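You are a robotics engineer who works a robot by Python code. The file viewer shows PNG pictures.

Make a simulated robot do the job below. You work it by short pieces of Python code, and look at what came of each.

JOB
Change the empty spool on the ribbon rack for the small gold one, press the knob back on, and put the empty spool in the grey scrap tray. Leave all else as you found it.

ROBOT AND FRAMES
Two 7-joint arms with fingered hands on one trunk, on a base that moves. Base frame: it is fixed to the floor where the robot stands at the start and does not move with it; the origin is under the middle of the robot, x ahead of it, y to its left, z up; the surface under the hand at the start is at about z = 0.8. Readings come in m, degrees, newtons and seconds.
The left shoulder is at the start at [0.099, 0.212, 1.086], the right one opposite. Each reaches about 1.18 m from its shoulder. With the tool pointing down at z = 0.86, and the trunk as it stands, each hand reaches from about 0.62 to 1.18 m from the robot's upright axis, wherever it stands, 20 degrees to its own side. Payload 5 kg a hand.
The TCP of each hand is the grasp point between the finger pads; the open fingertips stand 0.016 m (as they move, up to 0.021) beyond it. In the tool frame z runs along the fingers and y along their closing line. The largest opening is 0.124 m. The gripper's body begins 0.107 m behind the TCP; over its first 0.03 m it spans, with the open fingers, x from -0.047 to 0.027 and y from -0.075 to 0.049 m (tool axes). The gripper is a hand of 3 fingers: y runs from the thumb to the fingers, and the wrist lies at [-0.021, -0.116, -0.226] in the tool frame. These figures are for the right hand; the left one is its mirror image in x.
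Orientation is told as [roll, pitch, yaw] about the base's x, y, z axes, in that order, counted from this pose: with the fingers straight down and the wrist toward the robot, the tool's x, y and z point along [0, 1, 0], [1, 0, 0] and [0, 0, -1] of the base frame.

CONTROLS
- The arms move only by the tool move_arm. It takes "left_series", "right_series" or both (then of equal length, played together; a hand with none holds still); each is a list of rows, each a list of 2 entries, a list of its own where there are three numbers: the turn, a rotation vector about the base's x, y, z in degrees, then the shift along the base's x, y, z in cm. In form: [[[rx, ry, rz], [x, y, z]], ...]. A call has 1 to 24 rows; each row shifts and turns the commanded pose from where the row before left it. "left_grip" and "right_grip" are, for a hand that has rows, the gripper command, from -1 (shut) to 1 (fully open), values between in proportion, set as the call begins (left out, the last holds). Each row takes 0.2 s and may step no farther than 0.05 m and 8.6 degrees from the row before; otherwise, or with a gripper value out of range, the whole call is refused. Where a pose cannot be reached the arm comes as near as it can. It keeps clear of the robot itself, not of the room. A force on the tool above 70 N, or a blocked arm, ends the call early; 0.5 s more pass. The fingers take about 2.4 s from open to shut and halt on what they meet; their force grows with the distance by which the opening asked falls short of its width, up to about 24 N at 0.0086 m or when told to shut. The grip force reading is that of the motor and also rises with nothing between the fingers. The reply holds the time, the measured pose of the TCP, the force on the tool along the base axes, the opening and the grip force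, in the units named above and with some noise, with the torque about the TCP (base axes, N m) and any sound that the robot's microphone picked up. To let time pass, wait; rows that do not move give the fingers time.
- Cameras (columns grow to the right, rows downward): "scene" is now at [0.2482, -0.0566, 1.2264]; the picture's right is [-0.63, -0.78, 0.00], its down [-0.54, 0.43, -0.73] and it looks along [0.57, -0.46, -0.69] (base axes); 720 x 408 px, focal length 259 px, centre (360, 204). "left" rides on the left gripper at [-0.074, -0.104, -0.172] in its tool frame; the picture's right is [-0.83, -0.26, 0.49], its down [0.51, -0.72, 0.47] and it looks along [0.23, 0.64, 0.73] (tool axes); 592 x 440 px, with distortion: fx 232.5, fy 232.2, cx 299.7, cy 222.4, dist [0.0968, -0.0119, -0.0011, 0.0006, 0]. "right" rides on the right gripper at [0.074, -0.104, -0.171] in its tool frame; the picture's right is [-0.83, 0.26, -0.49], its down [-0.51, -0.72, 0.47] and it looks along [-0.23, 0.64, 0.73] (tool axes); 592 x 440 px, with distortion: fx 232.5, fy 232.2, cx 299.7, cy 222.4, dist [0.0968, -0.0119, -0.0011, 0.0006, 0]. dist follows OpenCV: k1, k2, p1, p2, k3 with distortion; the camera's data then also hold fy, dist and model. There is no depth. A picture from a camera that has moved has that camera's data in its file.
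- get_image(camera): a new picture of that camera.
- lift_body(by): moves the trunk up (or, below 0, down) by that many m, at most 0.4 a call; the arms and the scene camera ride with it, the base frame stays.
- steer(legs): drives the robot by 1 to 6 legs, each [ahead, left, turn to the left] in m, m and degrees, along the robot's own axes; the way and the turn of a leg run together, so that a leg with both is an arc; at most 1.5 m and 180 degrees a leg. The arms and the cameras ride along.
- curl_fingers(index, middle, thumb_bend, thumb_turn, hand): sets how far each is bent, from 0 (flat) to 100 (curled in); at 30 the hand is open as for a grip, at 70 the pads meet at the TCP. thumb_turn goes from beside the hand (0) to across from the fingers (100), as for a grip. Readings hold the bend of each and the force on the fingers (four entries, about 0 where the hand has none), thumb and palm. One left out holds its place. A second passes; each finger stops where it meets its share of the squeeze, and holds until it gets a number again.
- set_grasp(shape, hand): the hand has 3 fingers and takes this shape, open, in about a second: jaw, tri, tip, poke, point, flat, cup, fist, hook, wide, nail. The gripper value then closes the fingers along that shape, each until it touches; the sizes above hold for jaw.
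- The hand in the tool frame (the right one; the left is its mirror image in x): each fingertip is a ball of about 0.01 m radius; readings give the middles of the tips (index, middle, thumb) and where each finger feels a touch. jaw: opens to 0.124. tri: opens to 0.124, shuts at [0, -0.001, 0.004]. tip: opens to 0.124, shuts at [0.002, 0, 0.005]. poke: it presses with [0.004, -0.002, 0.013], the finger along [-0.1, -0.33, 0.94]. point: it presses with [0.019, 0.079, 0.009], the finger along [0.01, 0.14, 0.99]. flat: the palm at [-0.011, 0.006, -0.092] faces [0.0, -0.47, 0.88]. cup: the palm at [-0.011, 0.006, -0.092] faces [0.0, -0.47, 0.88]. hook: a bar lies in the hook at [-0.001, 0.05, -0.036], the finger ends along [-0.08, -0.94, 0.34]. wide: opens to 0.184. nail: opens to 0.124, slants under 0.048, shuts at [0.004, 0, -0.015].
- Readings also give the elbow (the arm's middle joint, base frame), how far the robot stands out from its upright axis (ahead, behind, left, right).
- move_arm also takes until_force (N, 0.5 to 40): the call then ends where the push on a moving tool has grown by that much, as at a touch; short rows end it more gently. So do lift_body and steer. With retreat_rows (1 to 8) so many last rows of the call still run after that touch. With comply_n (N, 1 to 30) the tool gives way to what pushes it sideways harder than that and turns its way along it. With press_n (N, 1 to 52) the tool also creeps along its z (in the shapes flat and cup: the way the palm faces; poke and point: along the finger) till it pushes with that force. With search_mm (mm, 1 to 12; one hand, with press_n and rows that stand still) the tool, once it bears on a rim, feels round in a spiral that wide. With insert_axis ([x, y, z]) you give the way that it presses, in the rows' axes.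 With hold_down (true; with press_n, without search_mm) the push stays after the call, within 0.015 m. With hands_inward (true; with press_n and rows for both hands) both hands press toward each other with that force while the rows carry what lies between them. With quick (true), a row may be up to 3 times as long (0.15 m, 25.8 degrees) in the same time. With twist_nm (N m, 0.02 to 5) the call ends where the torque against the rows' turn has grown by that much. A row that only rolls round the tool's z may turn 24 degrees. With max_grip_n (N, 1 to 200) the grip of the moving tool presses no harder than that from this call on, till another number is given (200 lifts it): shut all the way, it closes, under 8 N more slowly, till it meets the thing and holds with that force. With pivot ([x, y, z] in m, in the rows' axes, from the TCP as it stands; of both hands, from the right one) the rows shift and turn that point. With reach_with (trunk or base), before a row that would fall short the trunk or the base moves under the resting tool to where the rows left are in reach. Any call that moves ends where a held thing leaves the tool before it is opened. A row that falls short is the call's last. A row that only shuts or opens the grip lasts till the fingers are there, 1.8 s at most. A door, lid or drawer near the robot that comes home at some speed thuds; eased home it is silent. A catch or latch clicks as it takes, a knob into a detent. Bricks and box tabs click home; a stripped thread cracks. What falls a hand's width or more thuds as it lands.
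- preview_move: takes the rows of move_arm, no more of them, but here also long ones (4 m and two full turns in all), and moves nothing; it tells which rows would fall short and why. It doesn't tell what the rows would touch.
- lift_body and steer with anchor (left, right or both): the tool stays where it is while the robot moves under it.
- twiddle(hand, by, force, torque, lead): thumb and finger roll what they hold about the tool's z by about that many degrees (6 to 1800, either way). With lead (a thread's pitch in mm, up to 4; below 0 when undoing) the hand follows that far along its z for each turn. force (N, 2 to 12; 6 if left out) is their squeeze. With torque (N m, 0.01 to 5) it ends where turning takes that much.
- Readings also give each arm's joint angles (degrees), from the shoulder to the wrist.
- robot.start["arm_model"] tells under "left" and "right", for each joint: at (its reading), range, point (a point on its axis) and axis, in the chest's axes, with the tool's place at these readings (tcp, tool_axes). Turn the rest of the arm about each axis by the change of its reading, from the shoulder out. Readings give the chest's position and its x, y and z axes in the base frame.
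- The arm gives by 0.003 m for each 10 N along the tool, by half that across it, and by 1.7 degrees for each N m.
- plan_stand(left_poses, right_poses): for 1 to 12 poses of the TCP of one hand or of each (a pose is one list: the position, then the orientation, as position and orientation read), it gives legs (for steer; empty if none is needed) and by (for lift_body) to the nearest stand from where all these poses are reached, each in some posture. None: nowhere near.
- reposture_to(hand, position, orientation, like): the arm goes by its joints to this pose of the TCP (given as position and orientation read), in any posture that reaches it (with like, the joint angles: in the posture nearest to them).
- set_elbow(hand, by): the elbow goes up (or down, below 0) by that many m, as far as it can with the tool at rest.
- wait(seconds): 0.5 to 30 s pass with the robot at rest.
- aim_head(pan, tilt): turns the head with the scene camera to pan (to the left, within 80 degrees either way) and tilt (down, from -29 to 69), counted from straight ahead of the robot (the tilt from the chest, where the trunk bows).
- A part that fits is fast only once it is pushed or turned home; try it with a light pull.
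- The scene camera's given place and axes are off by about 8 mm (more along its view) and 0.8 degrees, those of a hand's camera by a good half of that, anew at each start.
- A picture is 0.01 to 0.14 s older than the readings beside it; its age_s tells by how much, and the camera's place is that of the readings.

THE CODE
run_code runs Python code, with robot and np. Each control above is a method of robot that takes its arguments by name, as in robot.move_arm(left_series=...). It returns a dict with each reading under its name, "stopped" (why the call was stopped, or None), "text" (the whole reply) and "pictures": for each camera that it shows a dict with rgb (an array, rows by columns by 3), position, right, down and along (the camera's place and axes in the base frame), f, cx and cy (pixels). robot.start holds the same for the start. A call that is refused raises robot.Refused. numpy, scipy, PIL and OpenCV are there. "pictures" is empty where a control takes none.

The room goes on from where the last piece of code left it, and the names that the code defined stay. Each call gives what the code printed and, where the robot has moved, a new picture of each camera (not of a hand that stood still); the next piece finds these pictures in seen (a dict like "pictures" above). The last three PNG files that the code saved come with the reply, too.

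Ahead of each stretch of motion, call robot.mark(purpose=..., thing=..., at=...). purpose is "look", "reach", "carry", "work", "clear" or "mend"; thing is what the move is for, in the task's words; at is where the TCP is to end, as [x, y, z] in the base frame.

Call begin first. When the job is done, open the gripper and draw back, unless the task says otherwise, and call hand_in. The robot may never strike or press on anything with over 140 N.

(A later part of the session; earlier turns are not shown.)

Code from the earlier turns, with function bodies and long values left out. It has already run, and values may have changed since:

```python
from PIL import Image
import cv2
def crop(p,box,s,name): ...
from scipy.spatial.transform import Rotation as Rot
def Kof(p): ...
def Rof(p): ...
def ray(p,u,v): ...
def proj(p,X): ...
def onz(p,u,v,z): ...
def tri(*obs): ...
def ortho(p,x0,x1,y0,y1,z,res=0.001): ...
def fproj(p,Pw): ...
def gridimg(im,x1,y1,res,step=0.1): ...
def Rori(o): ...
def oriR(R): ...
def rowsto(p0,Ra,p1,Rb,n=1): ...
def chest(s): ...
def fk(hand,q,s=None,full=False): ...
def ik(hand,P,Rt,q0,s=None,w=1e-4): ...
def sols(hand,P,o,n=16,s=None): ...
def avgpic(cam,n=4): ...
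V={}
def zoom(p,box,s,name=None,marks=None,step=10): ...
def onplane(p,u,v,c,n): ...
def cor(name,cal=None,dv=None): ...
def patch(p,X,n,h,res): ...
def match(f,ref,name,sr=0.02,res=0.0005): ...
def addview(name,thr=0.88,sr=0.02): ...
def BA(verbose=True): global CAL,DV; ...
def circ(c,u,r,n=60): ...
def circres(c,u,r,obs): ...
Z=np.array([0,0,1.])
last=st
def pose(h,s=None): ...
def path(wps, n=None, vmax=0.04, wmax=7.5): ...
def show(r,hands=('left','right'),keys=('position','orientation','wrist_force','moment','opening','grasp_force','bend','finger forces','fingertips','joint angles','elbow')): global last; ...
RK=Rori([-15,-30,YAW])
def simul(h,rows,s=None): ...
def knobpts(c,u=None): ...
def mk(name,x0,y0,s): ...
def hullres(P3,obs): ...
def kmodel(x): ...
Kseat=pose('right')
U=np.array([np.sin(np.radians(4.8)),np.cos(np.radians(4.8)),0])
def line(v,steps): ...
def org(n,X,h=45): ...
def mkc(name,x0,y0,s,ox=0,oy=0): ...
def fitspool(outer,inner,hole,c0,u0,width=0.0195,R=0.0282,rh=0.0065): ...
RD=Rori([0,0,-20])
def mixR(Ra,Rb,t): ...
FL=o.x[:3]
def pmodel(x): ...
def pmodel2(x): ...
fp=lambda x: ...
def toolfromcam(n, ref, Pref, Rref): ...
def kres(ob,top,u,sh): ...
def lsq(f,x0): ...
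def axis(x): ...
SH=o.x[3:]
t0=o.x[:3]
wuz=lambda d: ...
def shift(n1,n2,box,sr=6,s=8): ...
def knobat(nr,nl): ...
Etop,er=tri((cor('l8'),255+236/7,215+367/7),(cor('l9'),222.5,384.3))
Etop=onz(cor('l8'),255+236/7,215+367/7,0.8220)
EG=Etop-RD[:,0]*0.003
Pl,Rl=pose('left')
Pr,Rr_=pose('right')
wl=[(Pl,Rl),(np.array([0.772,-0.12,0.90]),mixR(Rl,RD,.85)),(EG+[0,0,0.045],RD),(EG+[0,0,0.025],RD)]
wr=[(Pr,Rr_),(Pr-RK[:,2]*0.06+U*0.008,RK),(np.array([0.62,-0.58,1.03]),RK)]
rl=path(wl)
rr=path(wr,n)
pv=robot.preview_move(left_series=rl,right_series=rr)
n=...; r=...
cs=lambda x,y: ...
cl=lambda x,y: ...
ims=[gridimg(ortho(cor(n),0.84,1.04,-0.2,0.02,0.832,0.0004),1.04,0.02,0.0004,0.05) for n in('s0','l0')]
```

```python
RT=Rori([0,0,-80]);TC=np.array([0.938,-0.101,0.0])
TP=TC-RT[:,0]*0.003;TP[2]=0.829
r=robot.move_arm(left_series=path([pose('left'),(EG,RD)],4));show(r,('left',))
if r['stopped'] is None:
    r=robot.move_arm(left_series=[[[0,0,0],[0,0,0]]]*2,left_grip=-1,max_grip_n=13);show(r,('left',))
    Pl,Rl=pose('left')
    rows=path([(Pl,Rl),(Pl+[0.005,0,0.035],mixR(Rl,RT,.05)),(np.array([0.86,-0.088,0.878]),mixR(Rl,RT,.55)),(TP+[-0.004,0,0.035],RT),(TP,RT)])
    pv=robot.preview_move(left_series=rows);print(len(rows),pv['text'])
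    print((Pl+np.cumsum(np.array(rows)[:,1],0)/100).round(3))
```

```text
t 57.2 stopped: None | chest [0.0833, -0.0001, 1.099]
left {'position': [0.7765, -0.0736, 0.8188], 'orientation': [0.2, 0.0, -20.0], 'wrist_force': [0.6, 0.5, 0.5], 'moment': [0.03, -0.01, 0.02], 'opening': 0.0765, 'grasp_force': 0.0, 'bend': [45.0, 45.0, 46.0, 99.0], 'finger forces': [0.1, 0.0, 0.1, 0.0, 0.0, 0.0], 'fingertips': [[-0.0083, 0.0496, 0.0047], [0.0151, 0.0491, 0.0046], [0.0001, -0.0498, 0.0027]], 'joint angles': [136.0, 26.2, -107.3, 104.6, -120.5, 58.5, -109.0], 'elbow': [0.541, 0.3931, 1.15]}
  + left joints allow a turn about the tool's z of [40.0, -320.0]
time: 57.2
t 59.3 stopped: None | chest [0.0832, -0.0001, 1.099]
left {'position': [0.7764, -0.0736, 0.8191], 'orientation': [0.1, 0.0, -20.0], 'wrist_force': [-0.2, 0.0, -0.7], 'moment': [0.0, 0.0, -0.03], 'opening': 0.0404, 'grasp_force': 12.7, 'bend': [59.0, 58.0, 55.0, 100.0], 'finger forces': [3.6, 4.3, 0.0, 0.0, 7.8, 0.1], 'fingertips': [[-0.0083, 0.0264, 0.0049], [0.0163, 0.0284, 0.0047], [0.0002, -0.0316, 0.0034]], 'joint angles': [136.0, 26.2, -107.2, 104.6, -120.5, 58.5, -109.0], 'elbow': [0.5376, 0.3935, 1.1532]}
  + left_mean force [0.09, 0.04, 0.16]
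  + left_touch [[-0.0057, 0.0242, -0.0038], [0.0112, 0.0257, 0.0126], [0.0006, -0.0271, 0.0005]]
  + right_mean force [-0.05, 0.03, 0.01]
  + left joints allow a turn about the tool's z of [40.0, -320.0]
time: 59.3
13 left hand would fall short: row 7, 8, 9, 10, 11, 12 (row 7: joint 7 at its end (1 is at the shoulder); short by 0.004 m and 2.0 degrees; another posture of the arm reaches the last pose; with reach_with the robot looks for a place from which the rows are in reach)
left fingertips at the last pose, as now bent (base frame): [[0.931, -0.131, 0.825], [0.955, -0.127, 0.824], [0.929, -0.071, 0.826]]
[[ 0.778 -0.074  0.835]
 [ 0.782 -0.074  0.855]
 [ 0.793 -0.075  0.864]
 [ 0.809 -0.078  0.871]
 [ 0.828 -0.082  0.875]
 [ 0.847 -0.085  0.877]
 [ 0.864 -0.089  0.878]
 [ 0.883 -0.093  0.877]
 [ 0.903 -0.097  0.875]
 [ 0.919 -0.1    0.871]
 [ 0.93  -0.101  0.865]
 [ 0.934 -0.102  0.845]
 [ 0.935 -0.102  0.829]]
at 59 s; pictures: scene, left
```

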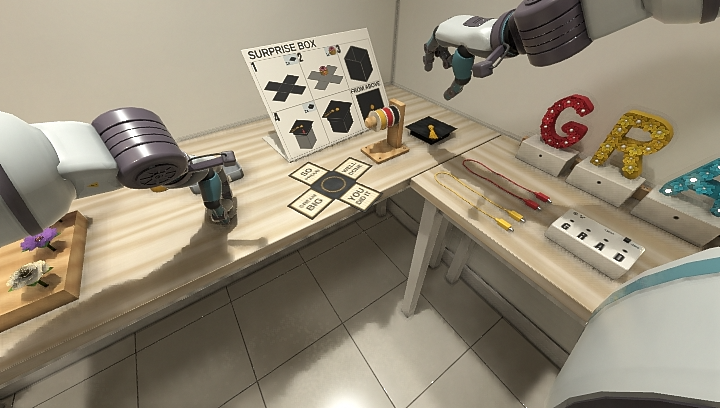

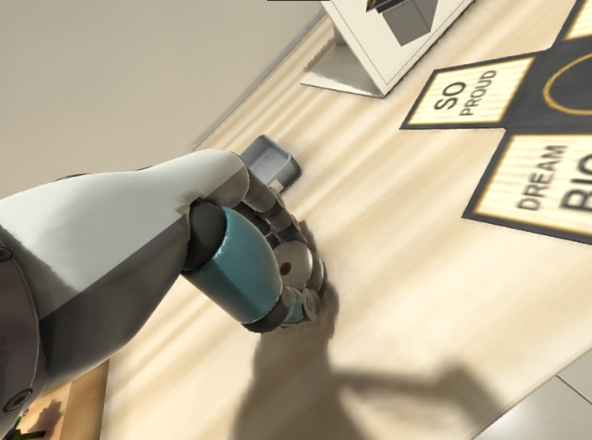

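```python
for yw in(-66,-62,-58,-54):
    RT=Rori([0,0,yw]);TP=np.array([0.932,-0.101,0.831])
    rows=path([(Pl,Rl),(Pl+[0.005,0,0.035],mixR(Rl,RT,.03)),(np.array([0.86,-0.088,0.878]),mixR(Rl,RT,.45)),(TP+[-0.003,0,0.035],mixR(Rl,RT,.97)),(TP,RT)])
    pv=robot.preview_move(left_series=rows+line(-Z,[.015]));print(yw,len(rows),pv['text'])
    if 'every row is in reach' in pv['text']: break
if 'every row is in reach' in pv['text']:
    robot.mark(purpose='carry',thing='empty spool',at=[0.932,-0.101,0.82])
    r=robot.move_arm(left_series=rows);show(r,('left',))
    V['l20']=avgpic('left');zoom(V['l20'],(230,190,400,380),5,'a.png')
```

```text
-66 10 left hand would fall short: row 6, 7, 8, 9, 10 (row 6: joint 7 at its end (1 is at the shoulder); short by 0.003 m and 1.0 degrees; another posture of the arm reaches the last pose; with reach_with the robot looks for a place from which the rows are in reach)
left fingertips at the last pose, as now bent (base frame): [[0.935, -0.13, 0.812], [0.957, -0.121, 0.811], [0.918, -0.073, 0.813]]
-62 10 left hand would fall short: row 7, 8, 9 (row 7: joint 7 at its end (1 is at the shoulder); short by 0.019 m and 6.0 degrees; another posture of the arm reaches the last pose; with reach_with the robot looks for a place from which the rows are in reach)
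left fingertips at the last pose, as now bent (base frame): [[0.937, -0.13, 0.812], [0.959, -0.119, 0.811], [0.916, -0.074, 0.813]]
-58 9 left hand would fall short: row 6, 7, 8 (row 6: joint 7 at its end (1 is at the shoulder); short by 0.007 m and 2.0 degrees; another posture of the arm reaches the last pose; with reach_with the robot looks for a place from which the rows are in reach)
left fingertips at the last pose, as now bent (base frame): [[0.939, -0.129, 0.812], [0.96, -0.117, 0.811], [0.914, -0.075, 0.813]]
-54 9 left hand would fall short: row 7, 8 (row 7: joint 7 at its end (1 is at the shoulder); short by 0.018 m and 5.0 degrees; another posture of the arm reaches the last pose; with reach_with the robot looks for a place from which the rows are in reach)
left fingertips at the last pose, as now bent (base frame): [[0.941, -0.129, 0.812], [0.961, -0.115, 0.811], [0.912, -0.076, 0.813]]
at 59 s; pictures: scene
```

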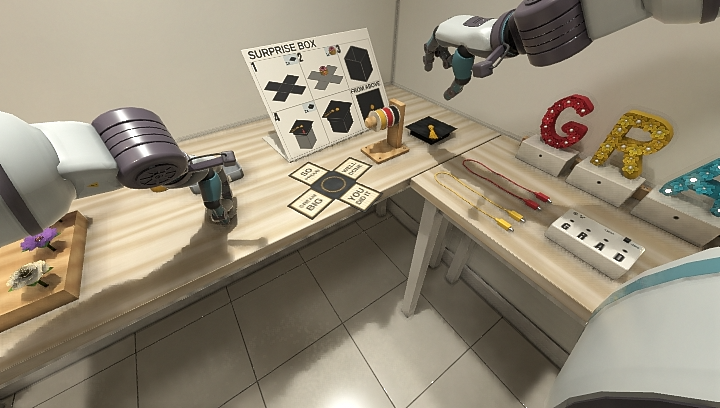

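```python
good=[]
for yw in(-60,-54,-48,-42):
  for n in(12,16):
    RT=Rori([0,0,yw]);TP=np.array([0.932,-0.101,0.831])
    rows=path([(Pl,Rl),(Pl+[0.005,0,0.035],mixR(Rl,RT,.1)),(np.array([0.86,-0.088,0.878]),mixR(Rl,RT,.5)),(TP+[-0.003,0,0.035],mixR(Rl,RT,.95)),(TP,RT)],n)
    pv=robot.preview_move(left_series=rows+line(-Z,[.015])+line(Z,[.04,.04]));print(yw,len(rows),pv['text'].split('\n')[0][:130])
    if 'every row is in reach' in pv['text']: good.append((yw,n,rows))
  print('   ',simul('left',rows)[-1][1].round(0))
```

```text
-60 12 left hand would fall short: row 8, 9, 10, 11, 12, 14 (row 8: joint 7 at its end (1 is at the shoulder); short by 0.01 m and 2.0 de
-60 16 left hand would fall short: row 11, 12, 13, 14, 15, 19 (row 11: joint 7 at its end (1 is at the shoulder); short by 0.012 m and 3.
    [ 133.   18. -107.   75.  -90.   39. -172.]
-54 12 left hand would fall short: row 9, 10, 11, 14 (row 9: joint 7 at its end (1 is at the shoulder); short by 0.012 m and 3.0 degrees;
-54 16 left hand would fall short: row 12, 13, 14, 15, 19 (row 12: joint 7 at its end (1 is at the shoulder); short by 0.01 m and 2.0 deg
    [ 131.   18. -103.   73.  -90.   43. -172.]
-48 12 left hand would fall short: row 10, 11, 14 (row 10: joint 7 at its end (1 is at the shoulder); short by 0.004 m and 1.0 degrees; a
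-48 16 left hand would fall short: row 14, 15, 19 (row 14: joint 7 at its end (1 is at the shoulder); short by 0.01 m and 1.0 degrees; an
    [ 129.   18.  -99.   70.  -90.   46. -172.]
-42 12 every row is in reach
-42 16 every row is in reach
    [ 129.   17.  -99.   71.  -93.   47. -165.]
at 59 s; pictures: scene
```

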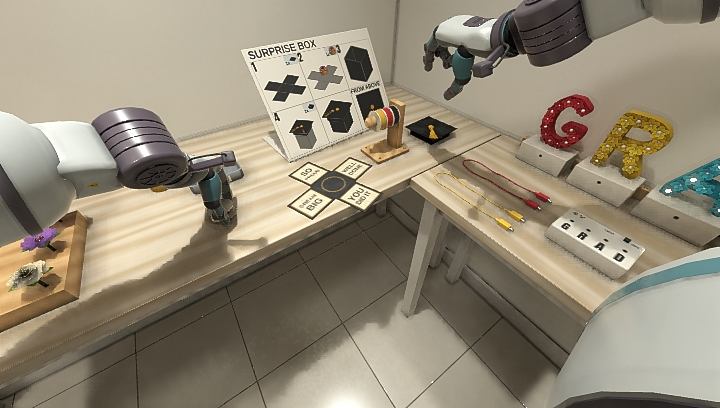

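```python
good=[]
for yw in(-54,-60):
  for tilt in([-7,0],[7,0],[0,-7],[0,7],[-5,-5],[-5,5],[5,-5]):
    RT=Rot.from_rotvec([tilt[0],tilt[1],0],degrees=True).as_matrix()@Rori([0,0,yw]);TP=np.array([0.932,-0.101,0.833])
    rows=path([(Pl,Rl),(Pl+[0.005,0,0.035],mixR(Rl,RT,.1)),(np.array([0.86,-0.088,0.878]),mixR(Rl,RT,.5)),(TP+[-0.003,0,0.035],mixR(Rl,RT,.95)),(TP,RT)],12)
    pv=robot.preview_move(left_series=rows+line(-Z,[.015])+line(Z,[.04,.04]));print(yw,tilt,pv['text'].split('\n')[0][:130],simul('left',rows)[-1][1].round(0))
    if 'every row is in reach' in pv['text']: good.append((yw,tilt,rows,RT))
V['l21']=avgpic('left')
Image.fromarray(np.hstack([zoom(V[n],(262,225,342,325),7) for n in('l7','l21')])).save('a.png')
```

```text
-54 [-7, 0] left hand would fall short: row 9, 10, 11, 14 (row 9: joint 7 at its end (1 is at the shoulder); short by 0.014 m and 3.0 degrees; [ 128.   21.  -99.   75.  -90.   38. -172.]
-54 [7, 0] left hand would fall short: row 9, 10, 11, 14, 15 (row 9: joint 7 at its end (1 is at the shoulder); short by 0.012 m and 3.0 degr [ 134.   15. -106.   71.  -90.   47. -172.]
-54 [0, -7] left hand would fall short: row 10, 11, 14, 15 (row 10: joint 7 at its end (1 is at the shoulder); short by 0.01 m and 2.0 degrees [ 135.   18. -110.   76.  -90.   35. -172.]
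-54 [0, 7] left hand would fall short: row 9, 10, 11, 12 (row 9: joint 7 at its end (1 is at the shoulder); short by 0.018 m and 4.0 degrees; [ 127.   17.  -95.   69.  -90.   51. -172.]
-54 [-5, -5] left hand would fall short: row 9, 10, 11, 14 (row 9: joint 7 at its end (1 is at the shoulder); short by 0.006 m and 1.0 degrees; [ 132.   20. -106.   76.  -90.   34. -172.]
-54 [-5, 5] left hand would fall short: row 9, 10, 11, 12 (row 9: joint 7 at its end (1 is at the shoulder); short by 0.018 m and 4.0 degrees; [ 126.   20.  -95.   72.  -90.   46. -172.]
-54 [5, -5] left hand would fall short: row 9, 10, 11, 14, 15 (row 9: joint 7 at its end (1 is at the shoulder); short by 0.005 m and 1.0 degr [ 136.   16. -110.   73.  -90.   40. -172.]
-60 [-7, 0] left hand would fall short: row 8, 9, 10, 11, 12, 15 (row 8: joint 7 at its end (1 is at the shoulder); short by 0.01 m and 2.0 de [ 131.   21. -104.   77.  -90.   34. -172.]
-60 [7, 0] left hand would fall short: row 8, 9, 10, 11, 12, 14, 15 (row 8: joint 7 at its end (1 is at the shoulder); short by 0.008 m and 2 [ 136.   15. -109.   73.  -90.   43. -172.]
-60 [0, -7] left hand would fall short: row 9, 10, 11, 14, 15 (row 9: joint 7 at its end (1 is at the shoulder); short by 0.017 m and 4.0 degr [ 138.   18. -114.   78.  -90.   31. -172.]
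-60 [0, 7] left hand would fall short: row 8, 9, 10, 11, 12, 15 (row 8: joint 7 at its end (1 is at the shoulder); short by 0.015 m and 4.0 d [ 129.   18.  -98.   72.  -90.   47. -172.]
-60 [-5, -5] left hand would fall short: row 8, 9, 10, 11, 14, 15 (row 8: joint 7 at its end (1 is at the shoulder); short by 0.004 m and 1.0 d [ 135.   20. -111.   78.  -90.   29. -172.]
-60 [-5, 5] left hand would fall short: row 8, 9, 10, 11, 12 (row 8: joint 7 at its end (1 is at the shoulder); short by 0.014 m and 3.0 degre [ 128.   20.  -99.   74.  -90.   42. -172.]
-60 [5, -5] left hand would fall short: row 9, 10, 11, 14, 15 (row 9: joint 7 at its end (1 is at the shoulder); short by 0.017 m and 4.0 degr [ 138.   16. -114.   76.  -90.   36. -172.]
at 59 s; pictures: scene, a.png
```

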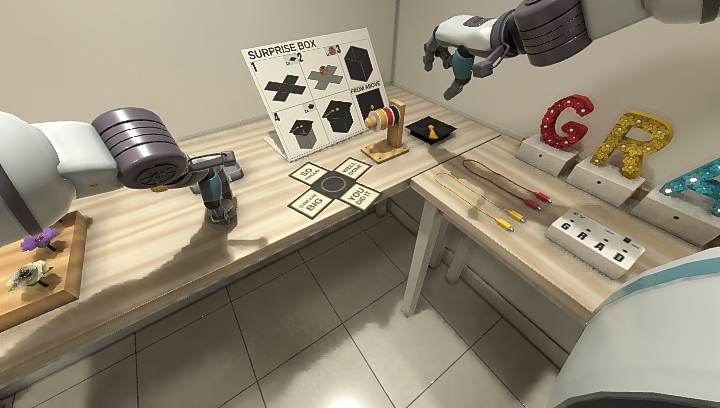

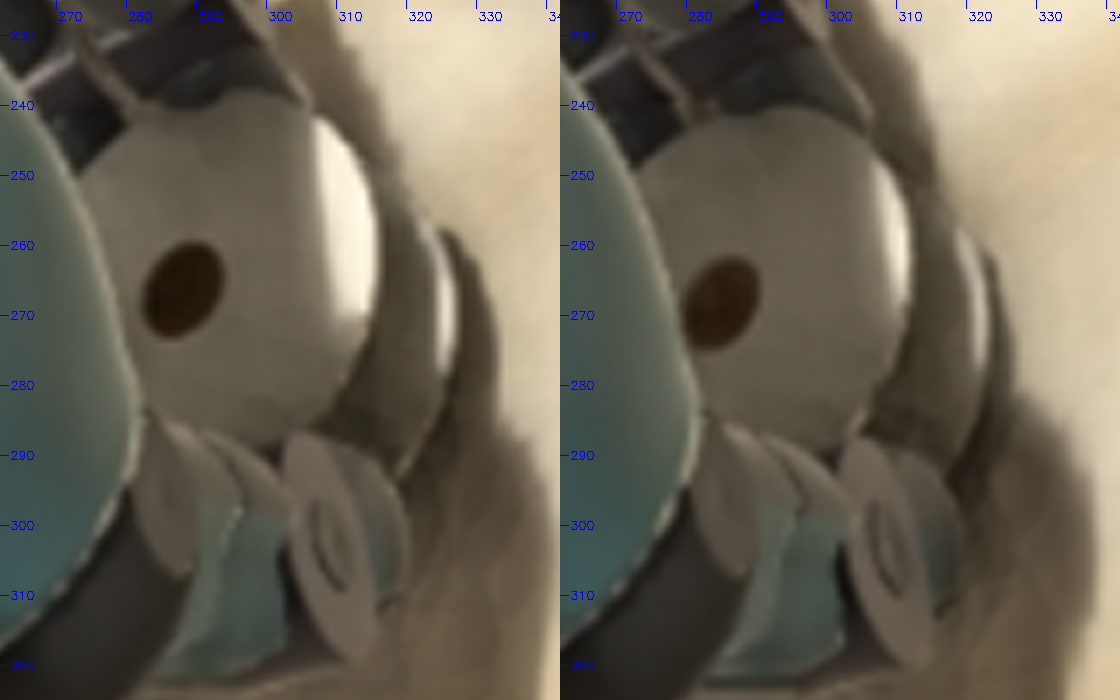

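```python
for yw in(-45,-43):
    RT=Rori([0,0,yw]);TP=np.array([0.9325,-0.103,0.832])
    rows=path([(Pl,Rl),(Pl+[0.005,0,0.035],mixR(Rl,RT,.1)),(np.array([0.86,-0.088,0.878]),mixR(Rl,RT,.5)),(TP+[-0.003,0,0.03],mixR(Rl,RT,.95)),(TP,RT)],12)
    pv=robot.preview_move(left_series=rows+line(-Z,[.015])+line(Z,[.04,.04]));print(yw,pv['text'].split('\n')[0][:130])
    if 'every row is in reach' in pv['text']: break
if 'every row is in reach' in pv['text']:
    robot.mark(purpose='carry',thing='empty spool',at=[0.9325,-0.103,0.82])
    r=robot.move_arm(left_series=rows);show(r,('left',))
    if r['stopped'] is None and r['left_grasp_force']>8 and r['left_opening']>0.03:
        e_=TP-pose('left')[0];e_[2]=0;e_=np.clip(e_,-.002,.002)*.7
        r=robot.move_arm(left_series=[[[0,0,0],[float(e_[0]*100),float(e_[1]*100),-0.4]]]+line(-Z,[.004,.003,.002,.002,.002]),until_force=2.5);show(r,('left',))
    V['l20']=avgpic('left');zoom(V['l20'],(230,190,400,380),5,'a.png')
```

```text
-45 every row is in reach
t 62.2 stopped: None | chest [0.0829, 0.0007, 1.1026]
left {'position': [0.9323, -0.1052, 0.8339], 'orientation': [0.0, -0.3, -44.8], 'wrist_force': [0.3, 1.1, -0.1], 'moment': [0.01, 0.02, -0.01], 'opening': 0.0377, 'grasp_force': 12.8, 'bend': [60.0, 58.0, 56.0, 100.0], 'finger forces': [9.0, 7.7, 0.0, 0.1, 12.5, 0.1], 'fingertips': [[-0.0076, 0.0245, 0.0044], [0.0162, 0.0268, 0.0051], [-0.0011, -0.0303, 0.004]], 'joint angles': [128.5, 16.9, -98.9, 69.4, -90.6, 46.5, -170.2], 'elbow': [0.5658, 0.3205, 1.1041]}
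  + left_touch [[-0.0067, 0.0244, 0.0002], [0.0158, 0.0247, 0.0107], [-0.0001, -0.0269, -0.0017]]
  + left joints allow a turn about the tool's z of [0.0, -130.0]
time: 62.2
t 63.9 stopped: stopped in row 6 (left hand): the force on the tool changed by as much as was asked; the commanded pose now lies on the row's line, as far along as the tool got | chest [0.083, -0.0009, 1.098]
left {'position': [0.9316, -0.1034, 0.82], 'orientation': [0.1, -0.3, -44.8], 'wrist_force': [0.5, -1.1, 0.9], 'moment': [0.03, 0.0, -0.01], 'opening': 0.0365, 'grasp_force': 12.5, 'bend': [60.0, 59.0, 57.0, 100.0], 'finger forces': [7.9, 9.2, 0.1, 0.0, 15.0, 0.0], 'fingertips': [[-0.0086, 0.0251, 0.0039], [0.0162, 0.0268, 0.0051], [0.0004, -0.0313, 0.0022]], 'joint angles': [129.0, 17.0, -100.4, 69.6, -90.2, 45.2, -170.0], 'elbow': [0.5688, 0.317, 1.1041]}
  + left_touch [[-0.0064, 0.023, -0.0014], [0.0163, 0.0251, 0.011], [-0.0001, -0.0275, -0.0022]]
  + left joints allow a turn about the tool's z of [0.0, -130.0]
  + stopped in row 6 (left hand) the force on the tool changed by as much as was asked; the commanded pose now lies on the row's line, as far along as the tool got
time: 63.9
at 64 s; pictures: scene, left, a.png
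```

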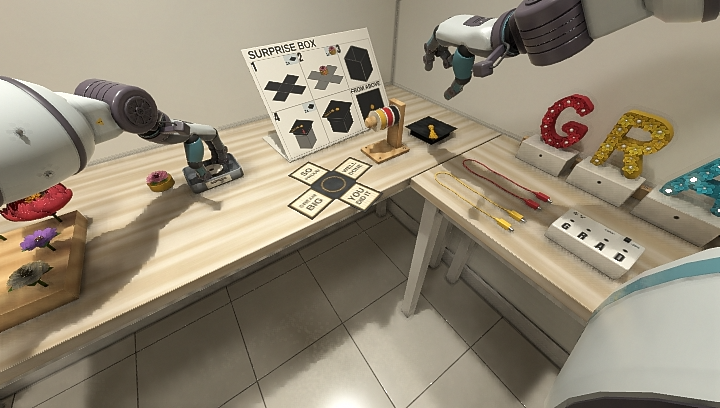

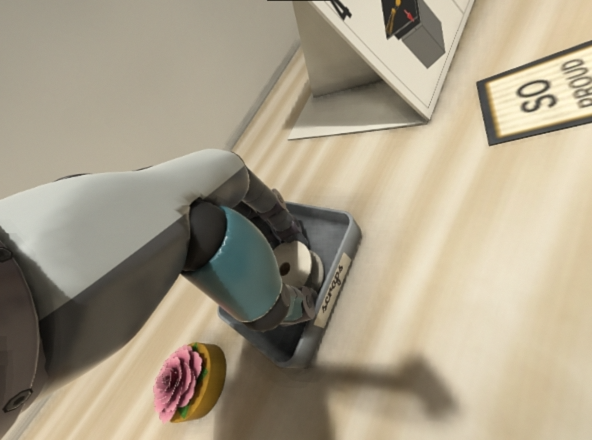

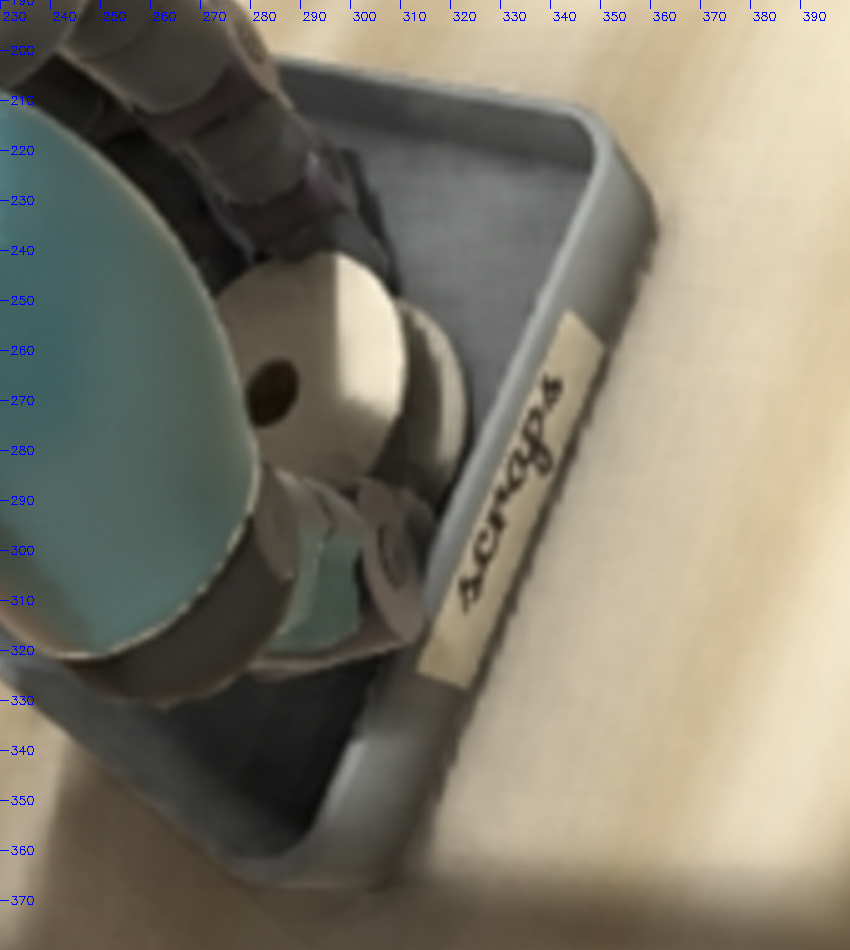

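```python
robot.mark(purpose='clear',thing='empty spool',at=[0.88,-0.06,0.98])
r=robot.move_arm(left_series=[[[0,0,0],[0,0,0]]],left_grip=-0.04);show(r,('left',))
V['l22']=avgpic('left');zoom(V['l22'],(230,190,400,380),5,'a.png')
```

```text
t 65.6 stopped: None | chest [0.0831, -0.001, 1.098]
left {'position': [0.9318, -0.1033, 0.8197], 'orientation': [0.0, -0.3, -44.8], 'wrist_force': [-0.5, 0.3, -0.1], 'moment': [-0.01, -0.06, 0.02], 'opening': 0.0637, 'grasp_force': 2.9, 'bend': [51.0, 49.0, 50.0, 100.0], 'finger forces': [0.1, 0.6, 0.0, 0.0, 0.0, 0.0], 'fingertips': [[-0.0087, 0.0401, 0.0055], [0.0156, 0.043, 0.0052], [-0.0009, -0.0417, 0.0027]], 'joint angles': [128.9, 17.0, -100.4, 69.5, -90.1, 45.2, -170.0], 'elbow': [0.5688, 0.317, 1.1041]}
  + left_mean force [-0.01, -0.07, 0.84]
  + left_touch [None, [0.0107, 0.0409, 0.0154], None]
  + right_mean force [0.2, 0.07, -0.09]
  + left joints allow a turn about the tool's z of [0.0, -130.0]
time: 65.6
at 66 s; pictures: scene, left, a.png
```

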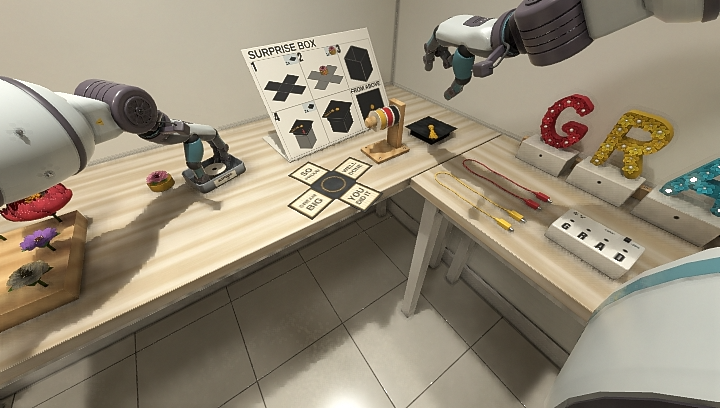

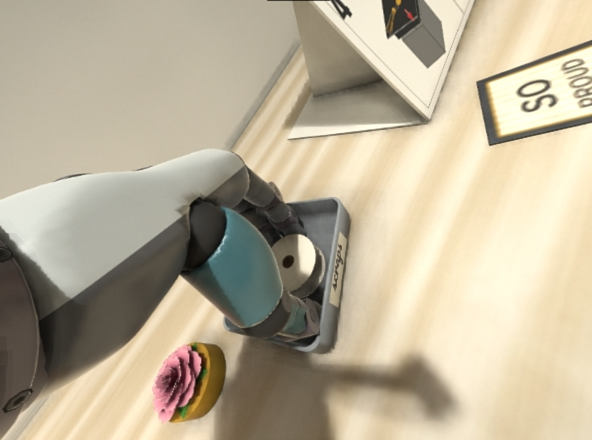

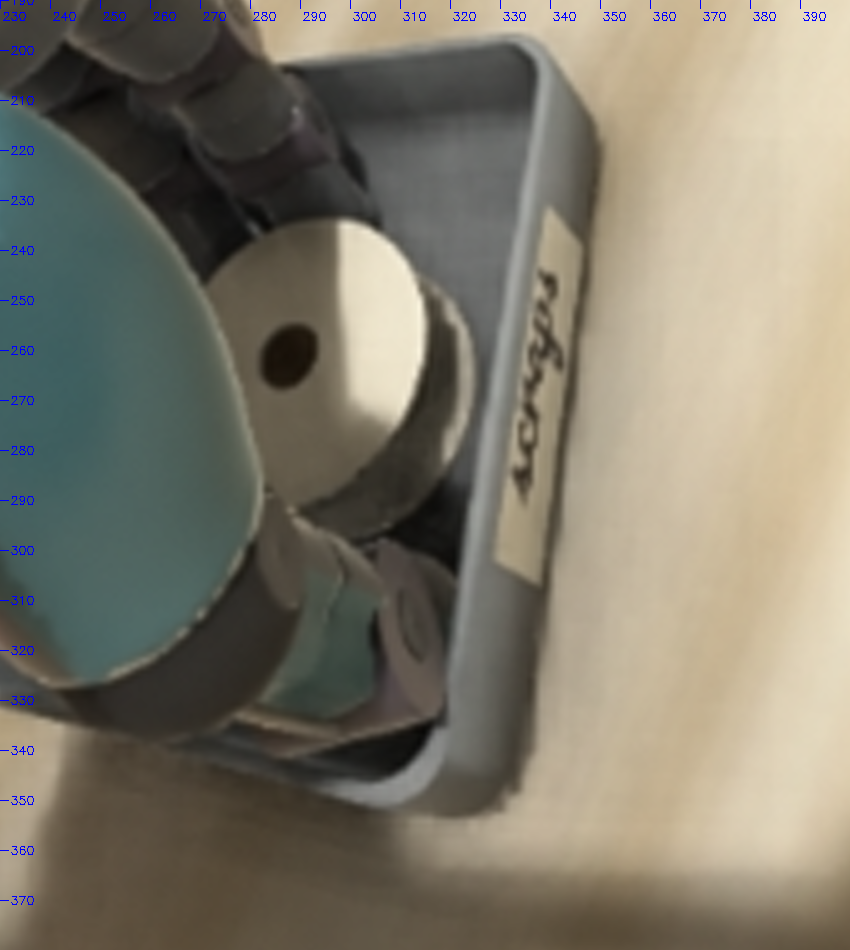

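```python
V['s22']=avgpic('scene')
Pl,Rl=pose('left')
Ec=onz(cor('l22'),230+290/5,190+356/5,0.825);print('spool',Ec,'in tool',Rl.T@(Ec-Pl))
tips=Pl+np.array(last['left_fingertips'])@Rl.T;print(tips,np.linalg.norm((tips-Ec)[:,:2],axis=1))
ims=[]
for n in('l0','l20','l22'):
    im=gridimg(ortho(cor(n),0.84,1.04,-0.2,0.0,0.828,0.0005),1.04,0.0,0.0005,0.05)
    if n=='l22':
        for t in tips: cv2.circle(im,(int((0-t[1])/.0005),int((1.04-t[0])/.0005)),20,(0,255,0),1)
    ims.append(im)
ims2=[gridimg(ortho(cor(n),0.84,1.04,-0.2,0.0,0.828,0.0005),1.04,0.0,0.0005,0.05) for n in('s0','s22','s22')]
Image.fromarray(np.vstack([np.hstack(ims),np.hstack(ims2)])).save('a.png')
```

```text
spool [ 0.9395 -0.1051  0.825 ] in tool [ 0.0041  0.0068 -0.0053]
[[ 0.9541 -0.1377  0.8144]
 [ 0.9733 -0.1225  0.8147]
 [ 0.9016 -0.0746  0.8168]] [0.0357 0.038  0.0487]
at 66 s; pictures: a.png
```

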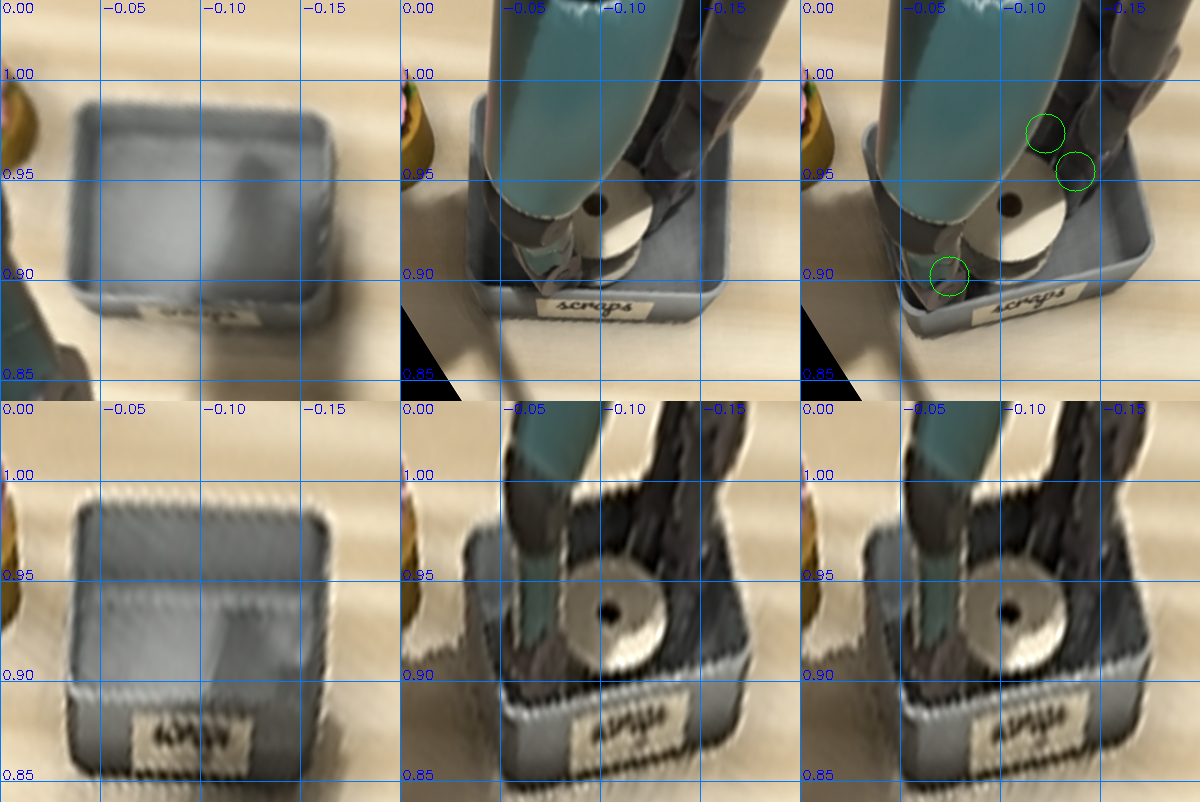

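```python
dl=np.array([0.2,-0.98,0])
rows=[[[0,0,0],[float(v) for v in x*100]] for x in (Z*.002+dl*.001,Z*.001+dl*.003,Z*.003+dl*.001,Z*.006,Z*.01,Z*.012,Z*.012)]
print(robot.preview_move(left_series=rows)['text'].split('\n')[0])
r=robot.move_arm(left_series=rows);show(r,('left',))
V['l23']=avgpic('left');V['s23']=avgpic('scene')
zoom(V['l23'],(230,190,400,380),5,'a.png');zoom(V['s23'],(165,125,265,205),9,'b.png')
```

```text
every row is in reach
t 66.4 stopped: stopped in row 2 (left hand): the held thing left the tool; the commanded pose is now the measured one | chest [0.0831, -0.0009, 1.098]
left {'position': [0.9316, -0.1032, 0.8198], 'orientation': [0.0, -0.3, -44.8], 'wrist_force': [-0.5, -0.3, -1.0], 'moment': [-0.02, -0.07, 0.03], 'opening': 0.0588, 'grasp_force': 0.2, 'bend': [51.0, 51.0, 51.0, 100.0], 'finger forces': [0.0, 0.1, 0.1, 0.1, 0.0, 0.0], 'fingertips': [[-0.0092, 0.0392, 0.0047], [0.016, 0.0392, 0.0053], [0.0, -0.0403, 0.0035]], 'joint angles': [129.0, 17.0, -100.4, 69.6, -90.1, 45.2, -170.0], 'elbow': [0.5688, 0.317, 1.1041]}
  + left joints allow a turn about the tool's z of [0.0, -130.0]
  + stopped in row 2 (left hand) the held thing left the tool; the commanded pose is now the measured one
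time: 66.4
at 66 s; pictures: scene, left, a.png, b.png
```

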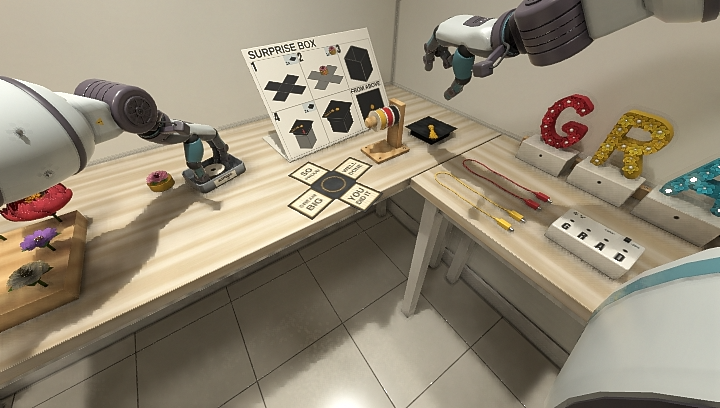

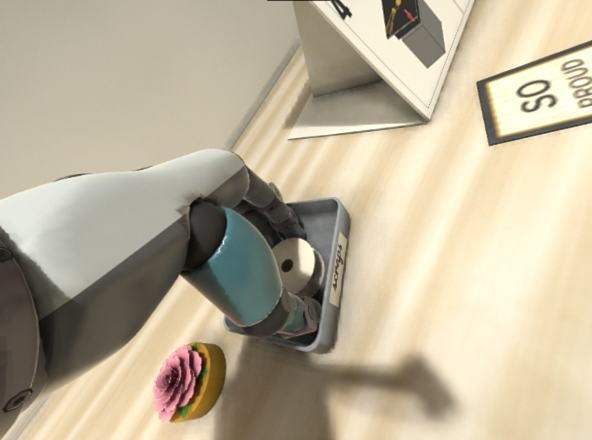

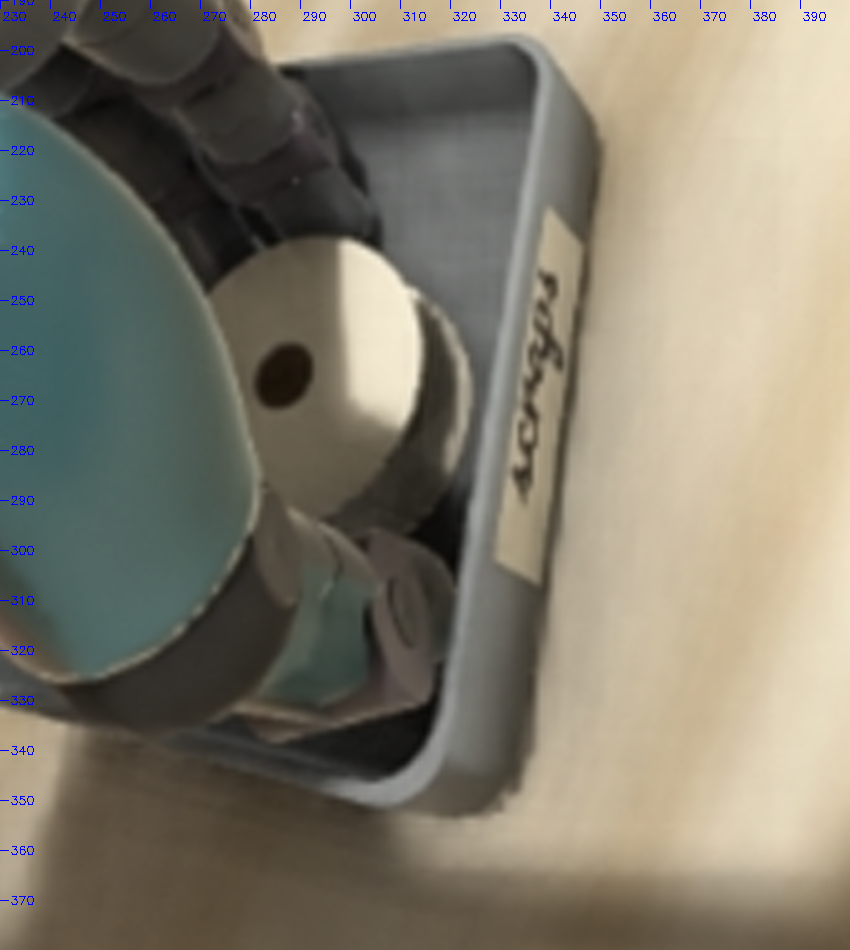

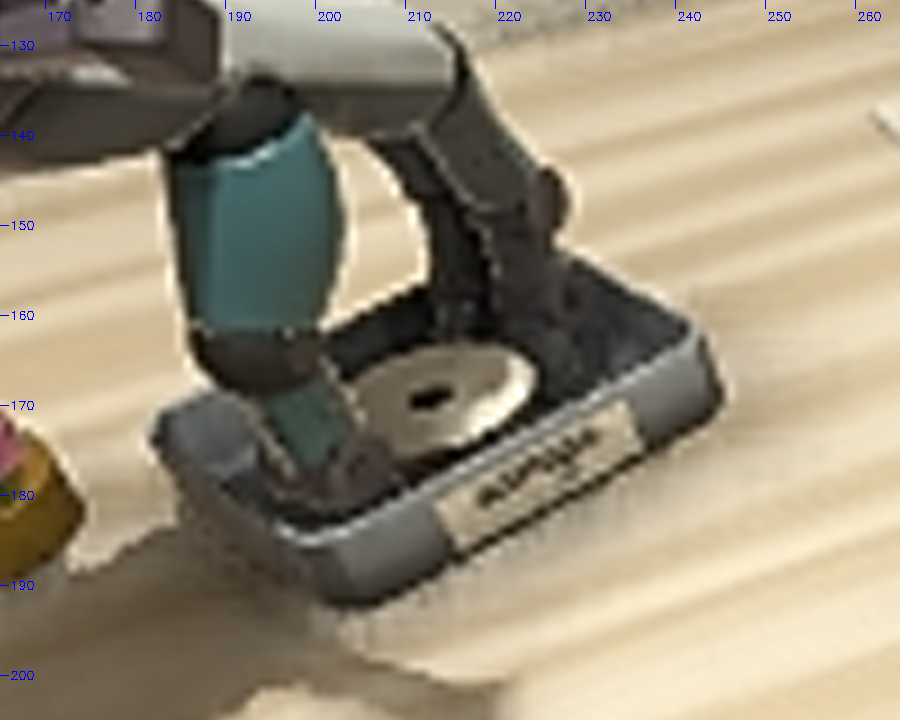

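```python
Pl,Rl=pose('left');Ec=onz(cor('l22'),230+284/5,190+376/5,0.825)
tips=Pl+np.array(last['left_fingertips'])@Rl.T;print(np.linalg.norm((tips-Ec)[:,:2],axis=1))
dl=np.array([0.5,-0.85,0]);print(np.linalg.norm((tips+dl*.0035-Ec)[:,:2],axis=1))
rows=[[[0,0,0],[float(v) for v in x*100]] for x in (Z*.002+dl*.0015,Z*.002+dl*.002,Z*.004,Z*.006,Z*.01,Z*.012,Z*.012)]
r=robot.move_arm(left_series=rows);show(r,('left',))
V['l23']=avgpic('left');V['s23']=avgpic('scene')
zoom(V['l23'],(230,190,400,380),5,'a.png');zoom(V['s23'],(165,125,265,205),9,'b.png')
```

```text
[0.0387 0.0367 0.0445]
[0.0421 0.0397 0.0414]
t 68.3 stopped: None | chest [0.083, -0.001, 1.098]
left {'position': [0.9334, -0.1056, 0.8681], 'orientation': [0.1, -0.3, -44.8], 'wrist_force': [-0.3, 0.2, -0.3], 'moment': [-0.01, -0.02, 0.0], 'opening': 0.0593, 'grasp_force': 0.1, 'bend': [51.0, 51.0, 51.0, 100.0], 'finger forces': [0.0, 0.0, 0.0, 0.0, 0.1, 0.1], 'fingertips': [[-0.0092, 0.0392, 0.0047], [0.016, 0.0392, 0.0053], [0.0, -0.0407, 0.0032]], 'joint angles': [131.5, 16.8, -98.4, 69.3, -88.4, 48.5, -170.6], 'elbow': [0.5655, 0.3152, 1.1254]}
  + left joints allow a turn about the tool's z of [0.0, -130.0]
time: 68.3
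at 68 s; pictures: scene, left, a.png, b.png
```

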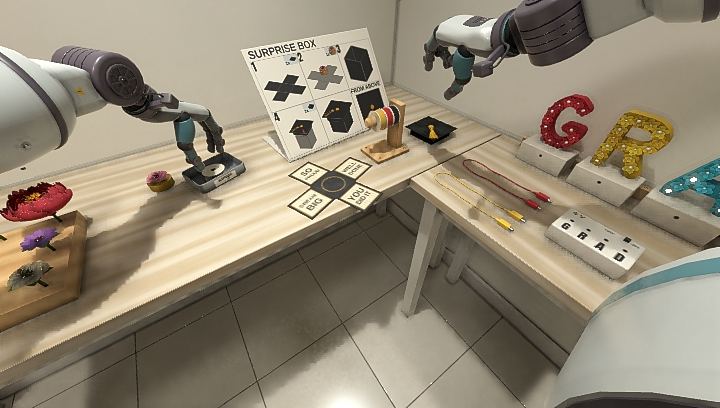

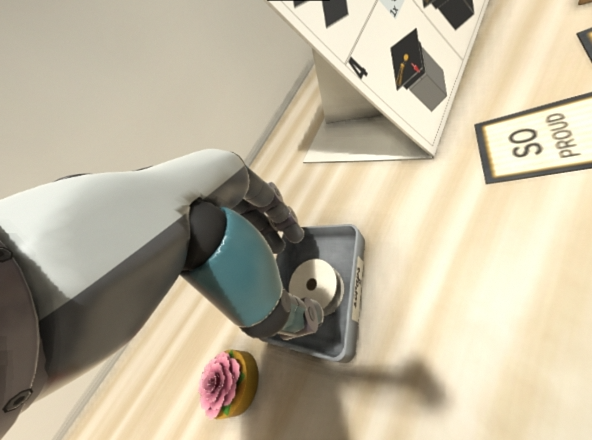

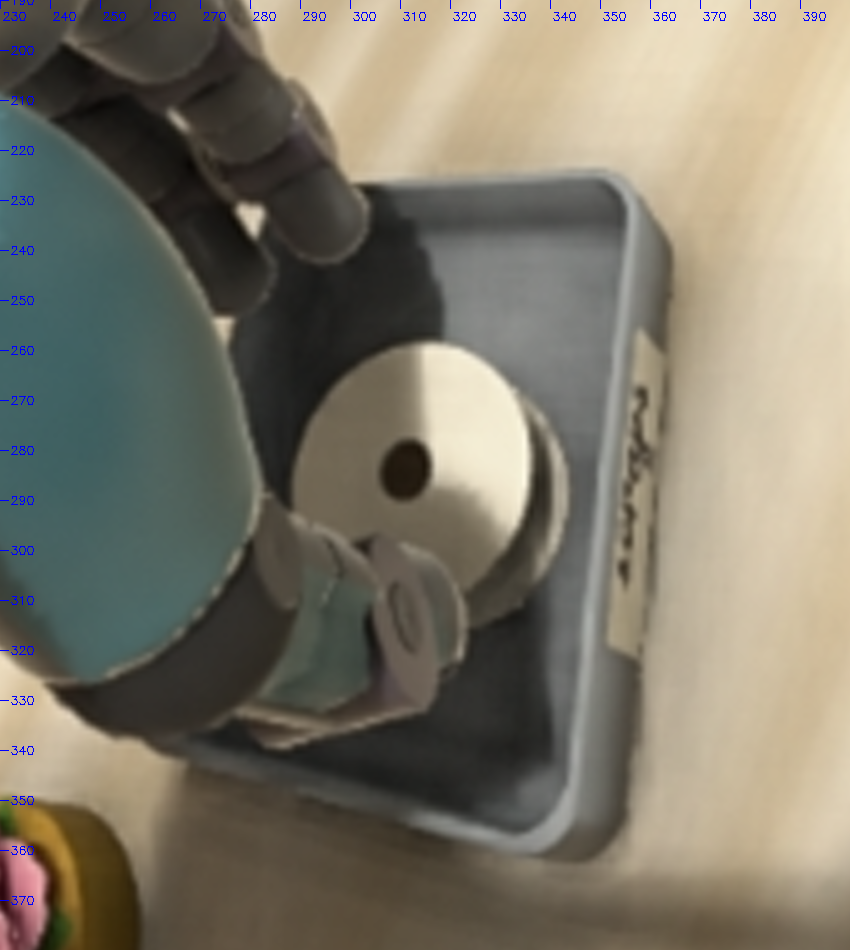

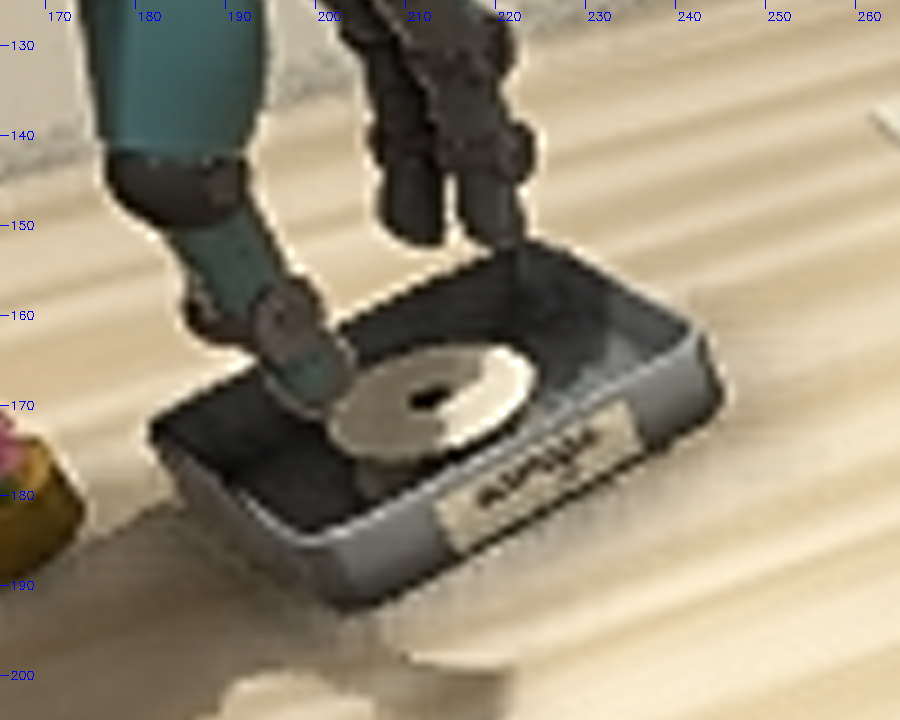

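```python
Pl,Rl=pose('left');END=np.array([0.82,-0.07,1.03])
rows=path([(Pl,Rl),(Pl+[-0.015,0.005,0.06],mixR(Rl,RD,.25)),(END,RD)],8)
pv=robot.preview_move(left_series=rows);print(pv['text'].split('\n')[0])
if 'every row is in reach' in pv['text']:
    robot.mark(purpose='clear',thing='empty spool',at=[float(v) for v in END])
    r=robot.move_arm(left_series=rows,left_grip=1);show(r)
V['s24']=avgpic('scene');V['r24']=avgpic('right');addview('s24',0.92,sr=0.006);addview('r24',0.92,sr=0.006);BA(False)
Image.fromarray(np.vstack([zoom(V[n],(120,80,480,240),3,None,None,40) for n in('s0','s24')])).save('a.png')
Image.fromarray(np.hstack([gridimg(ortho(cor(n),0.84,1.04,-0.2,0.0,0.828,0.0005),1.04,0.0,0.0005,0.05) for n in('s0','s24')])).save('b.png')
pts=np.vstack([circ(t0,U,SH[1],30),circ(t0-U*SH[2],U,SH[0],40)])
u,v=fproj(cor('r24'),FL)[0].astype(int);zoom(V['r24'],(u-45,v-45,u+65,v+55),7,'c.png',fproj(cor('r24'),pts),10)
```

```text
every row is in reach
t 70.3 stopped: None | chest [0.0829, -0.0008, 1.0981]
left {'position': [0.8194, -0.0688, 1.0307], 'orientation': [-0.3, -0.3, -20.0], 'wrist_force': [-0.2, 0.0, 0.0], 'moment': [0.02, 0.02, 0.01], 'opening': 0.1185, 'grasp_force': 0.0, 'bend': [30.0, 30.0, 33.0, 97.0], 'finger forces': [0.0, 0.0, 0.0, 0.0, 0.0, 0.0], 'fingertips': [[-0.009, 0.071, 0.0033], [0.0164, 0.0715, 0.005], [-0.0004, -0.0718, 0.0025]], 'joint angles': [150.2, 25.1, -101.8, 94.4, -97.8, 63.0, -125.6], 'elbow': [0.5097, 0.3823, 1.2639]}
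right {'position': [0.6195, -0.5806, 1.0296], 'orientation': [-15.0, -30.1, -5.3], 'wrist_force': [1.5, 0.0, 0.8], 'moment': [0.01, 0.02, 0.02], 'opening': 0.0612, 'grasp_force': 0.0, 'bend': [49.0, 93.0, 50.0, 100.0], 'finger forces': [0.0, 0.1, 0.0, 0.1, 0.0, 0.1], 'fingertips': [[-0.0003, 0.0413, 0.0048], [-0.0127, -0.0038, -0.0569], [0.0004, -0.0426, 0.0033]], 'joint angles': [52.0, 134.1, -34.9, 131.0, 10.1, -29.6, 109.1], 'elbow': [0.0412, -0.5702, 1.4022]}
  + left joints allow a turn about the tool's z of [30.0, -140.0]
time: 70.3
s24 47 matches
r24 30 matches
at 70 s; pictures: scene, left, a.png, b.png, c.png
```

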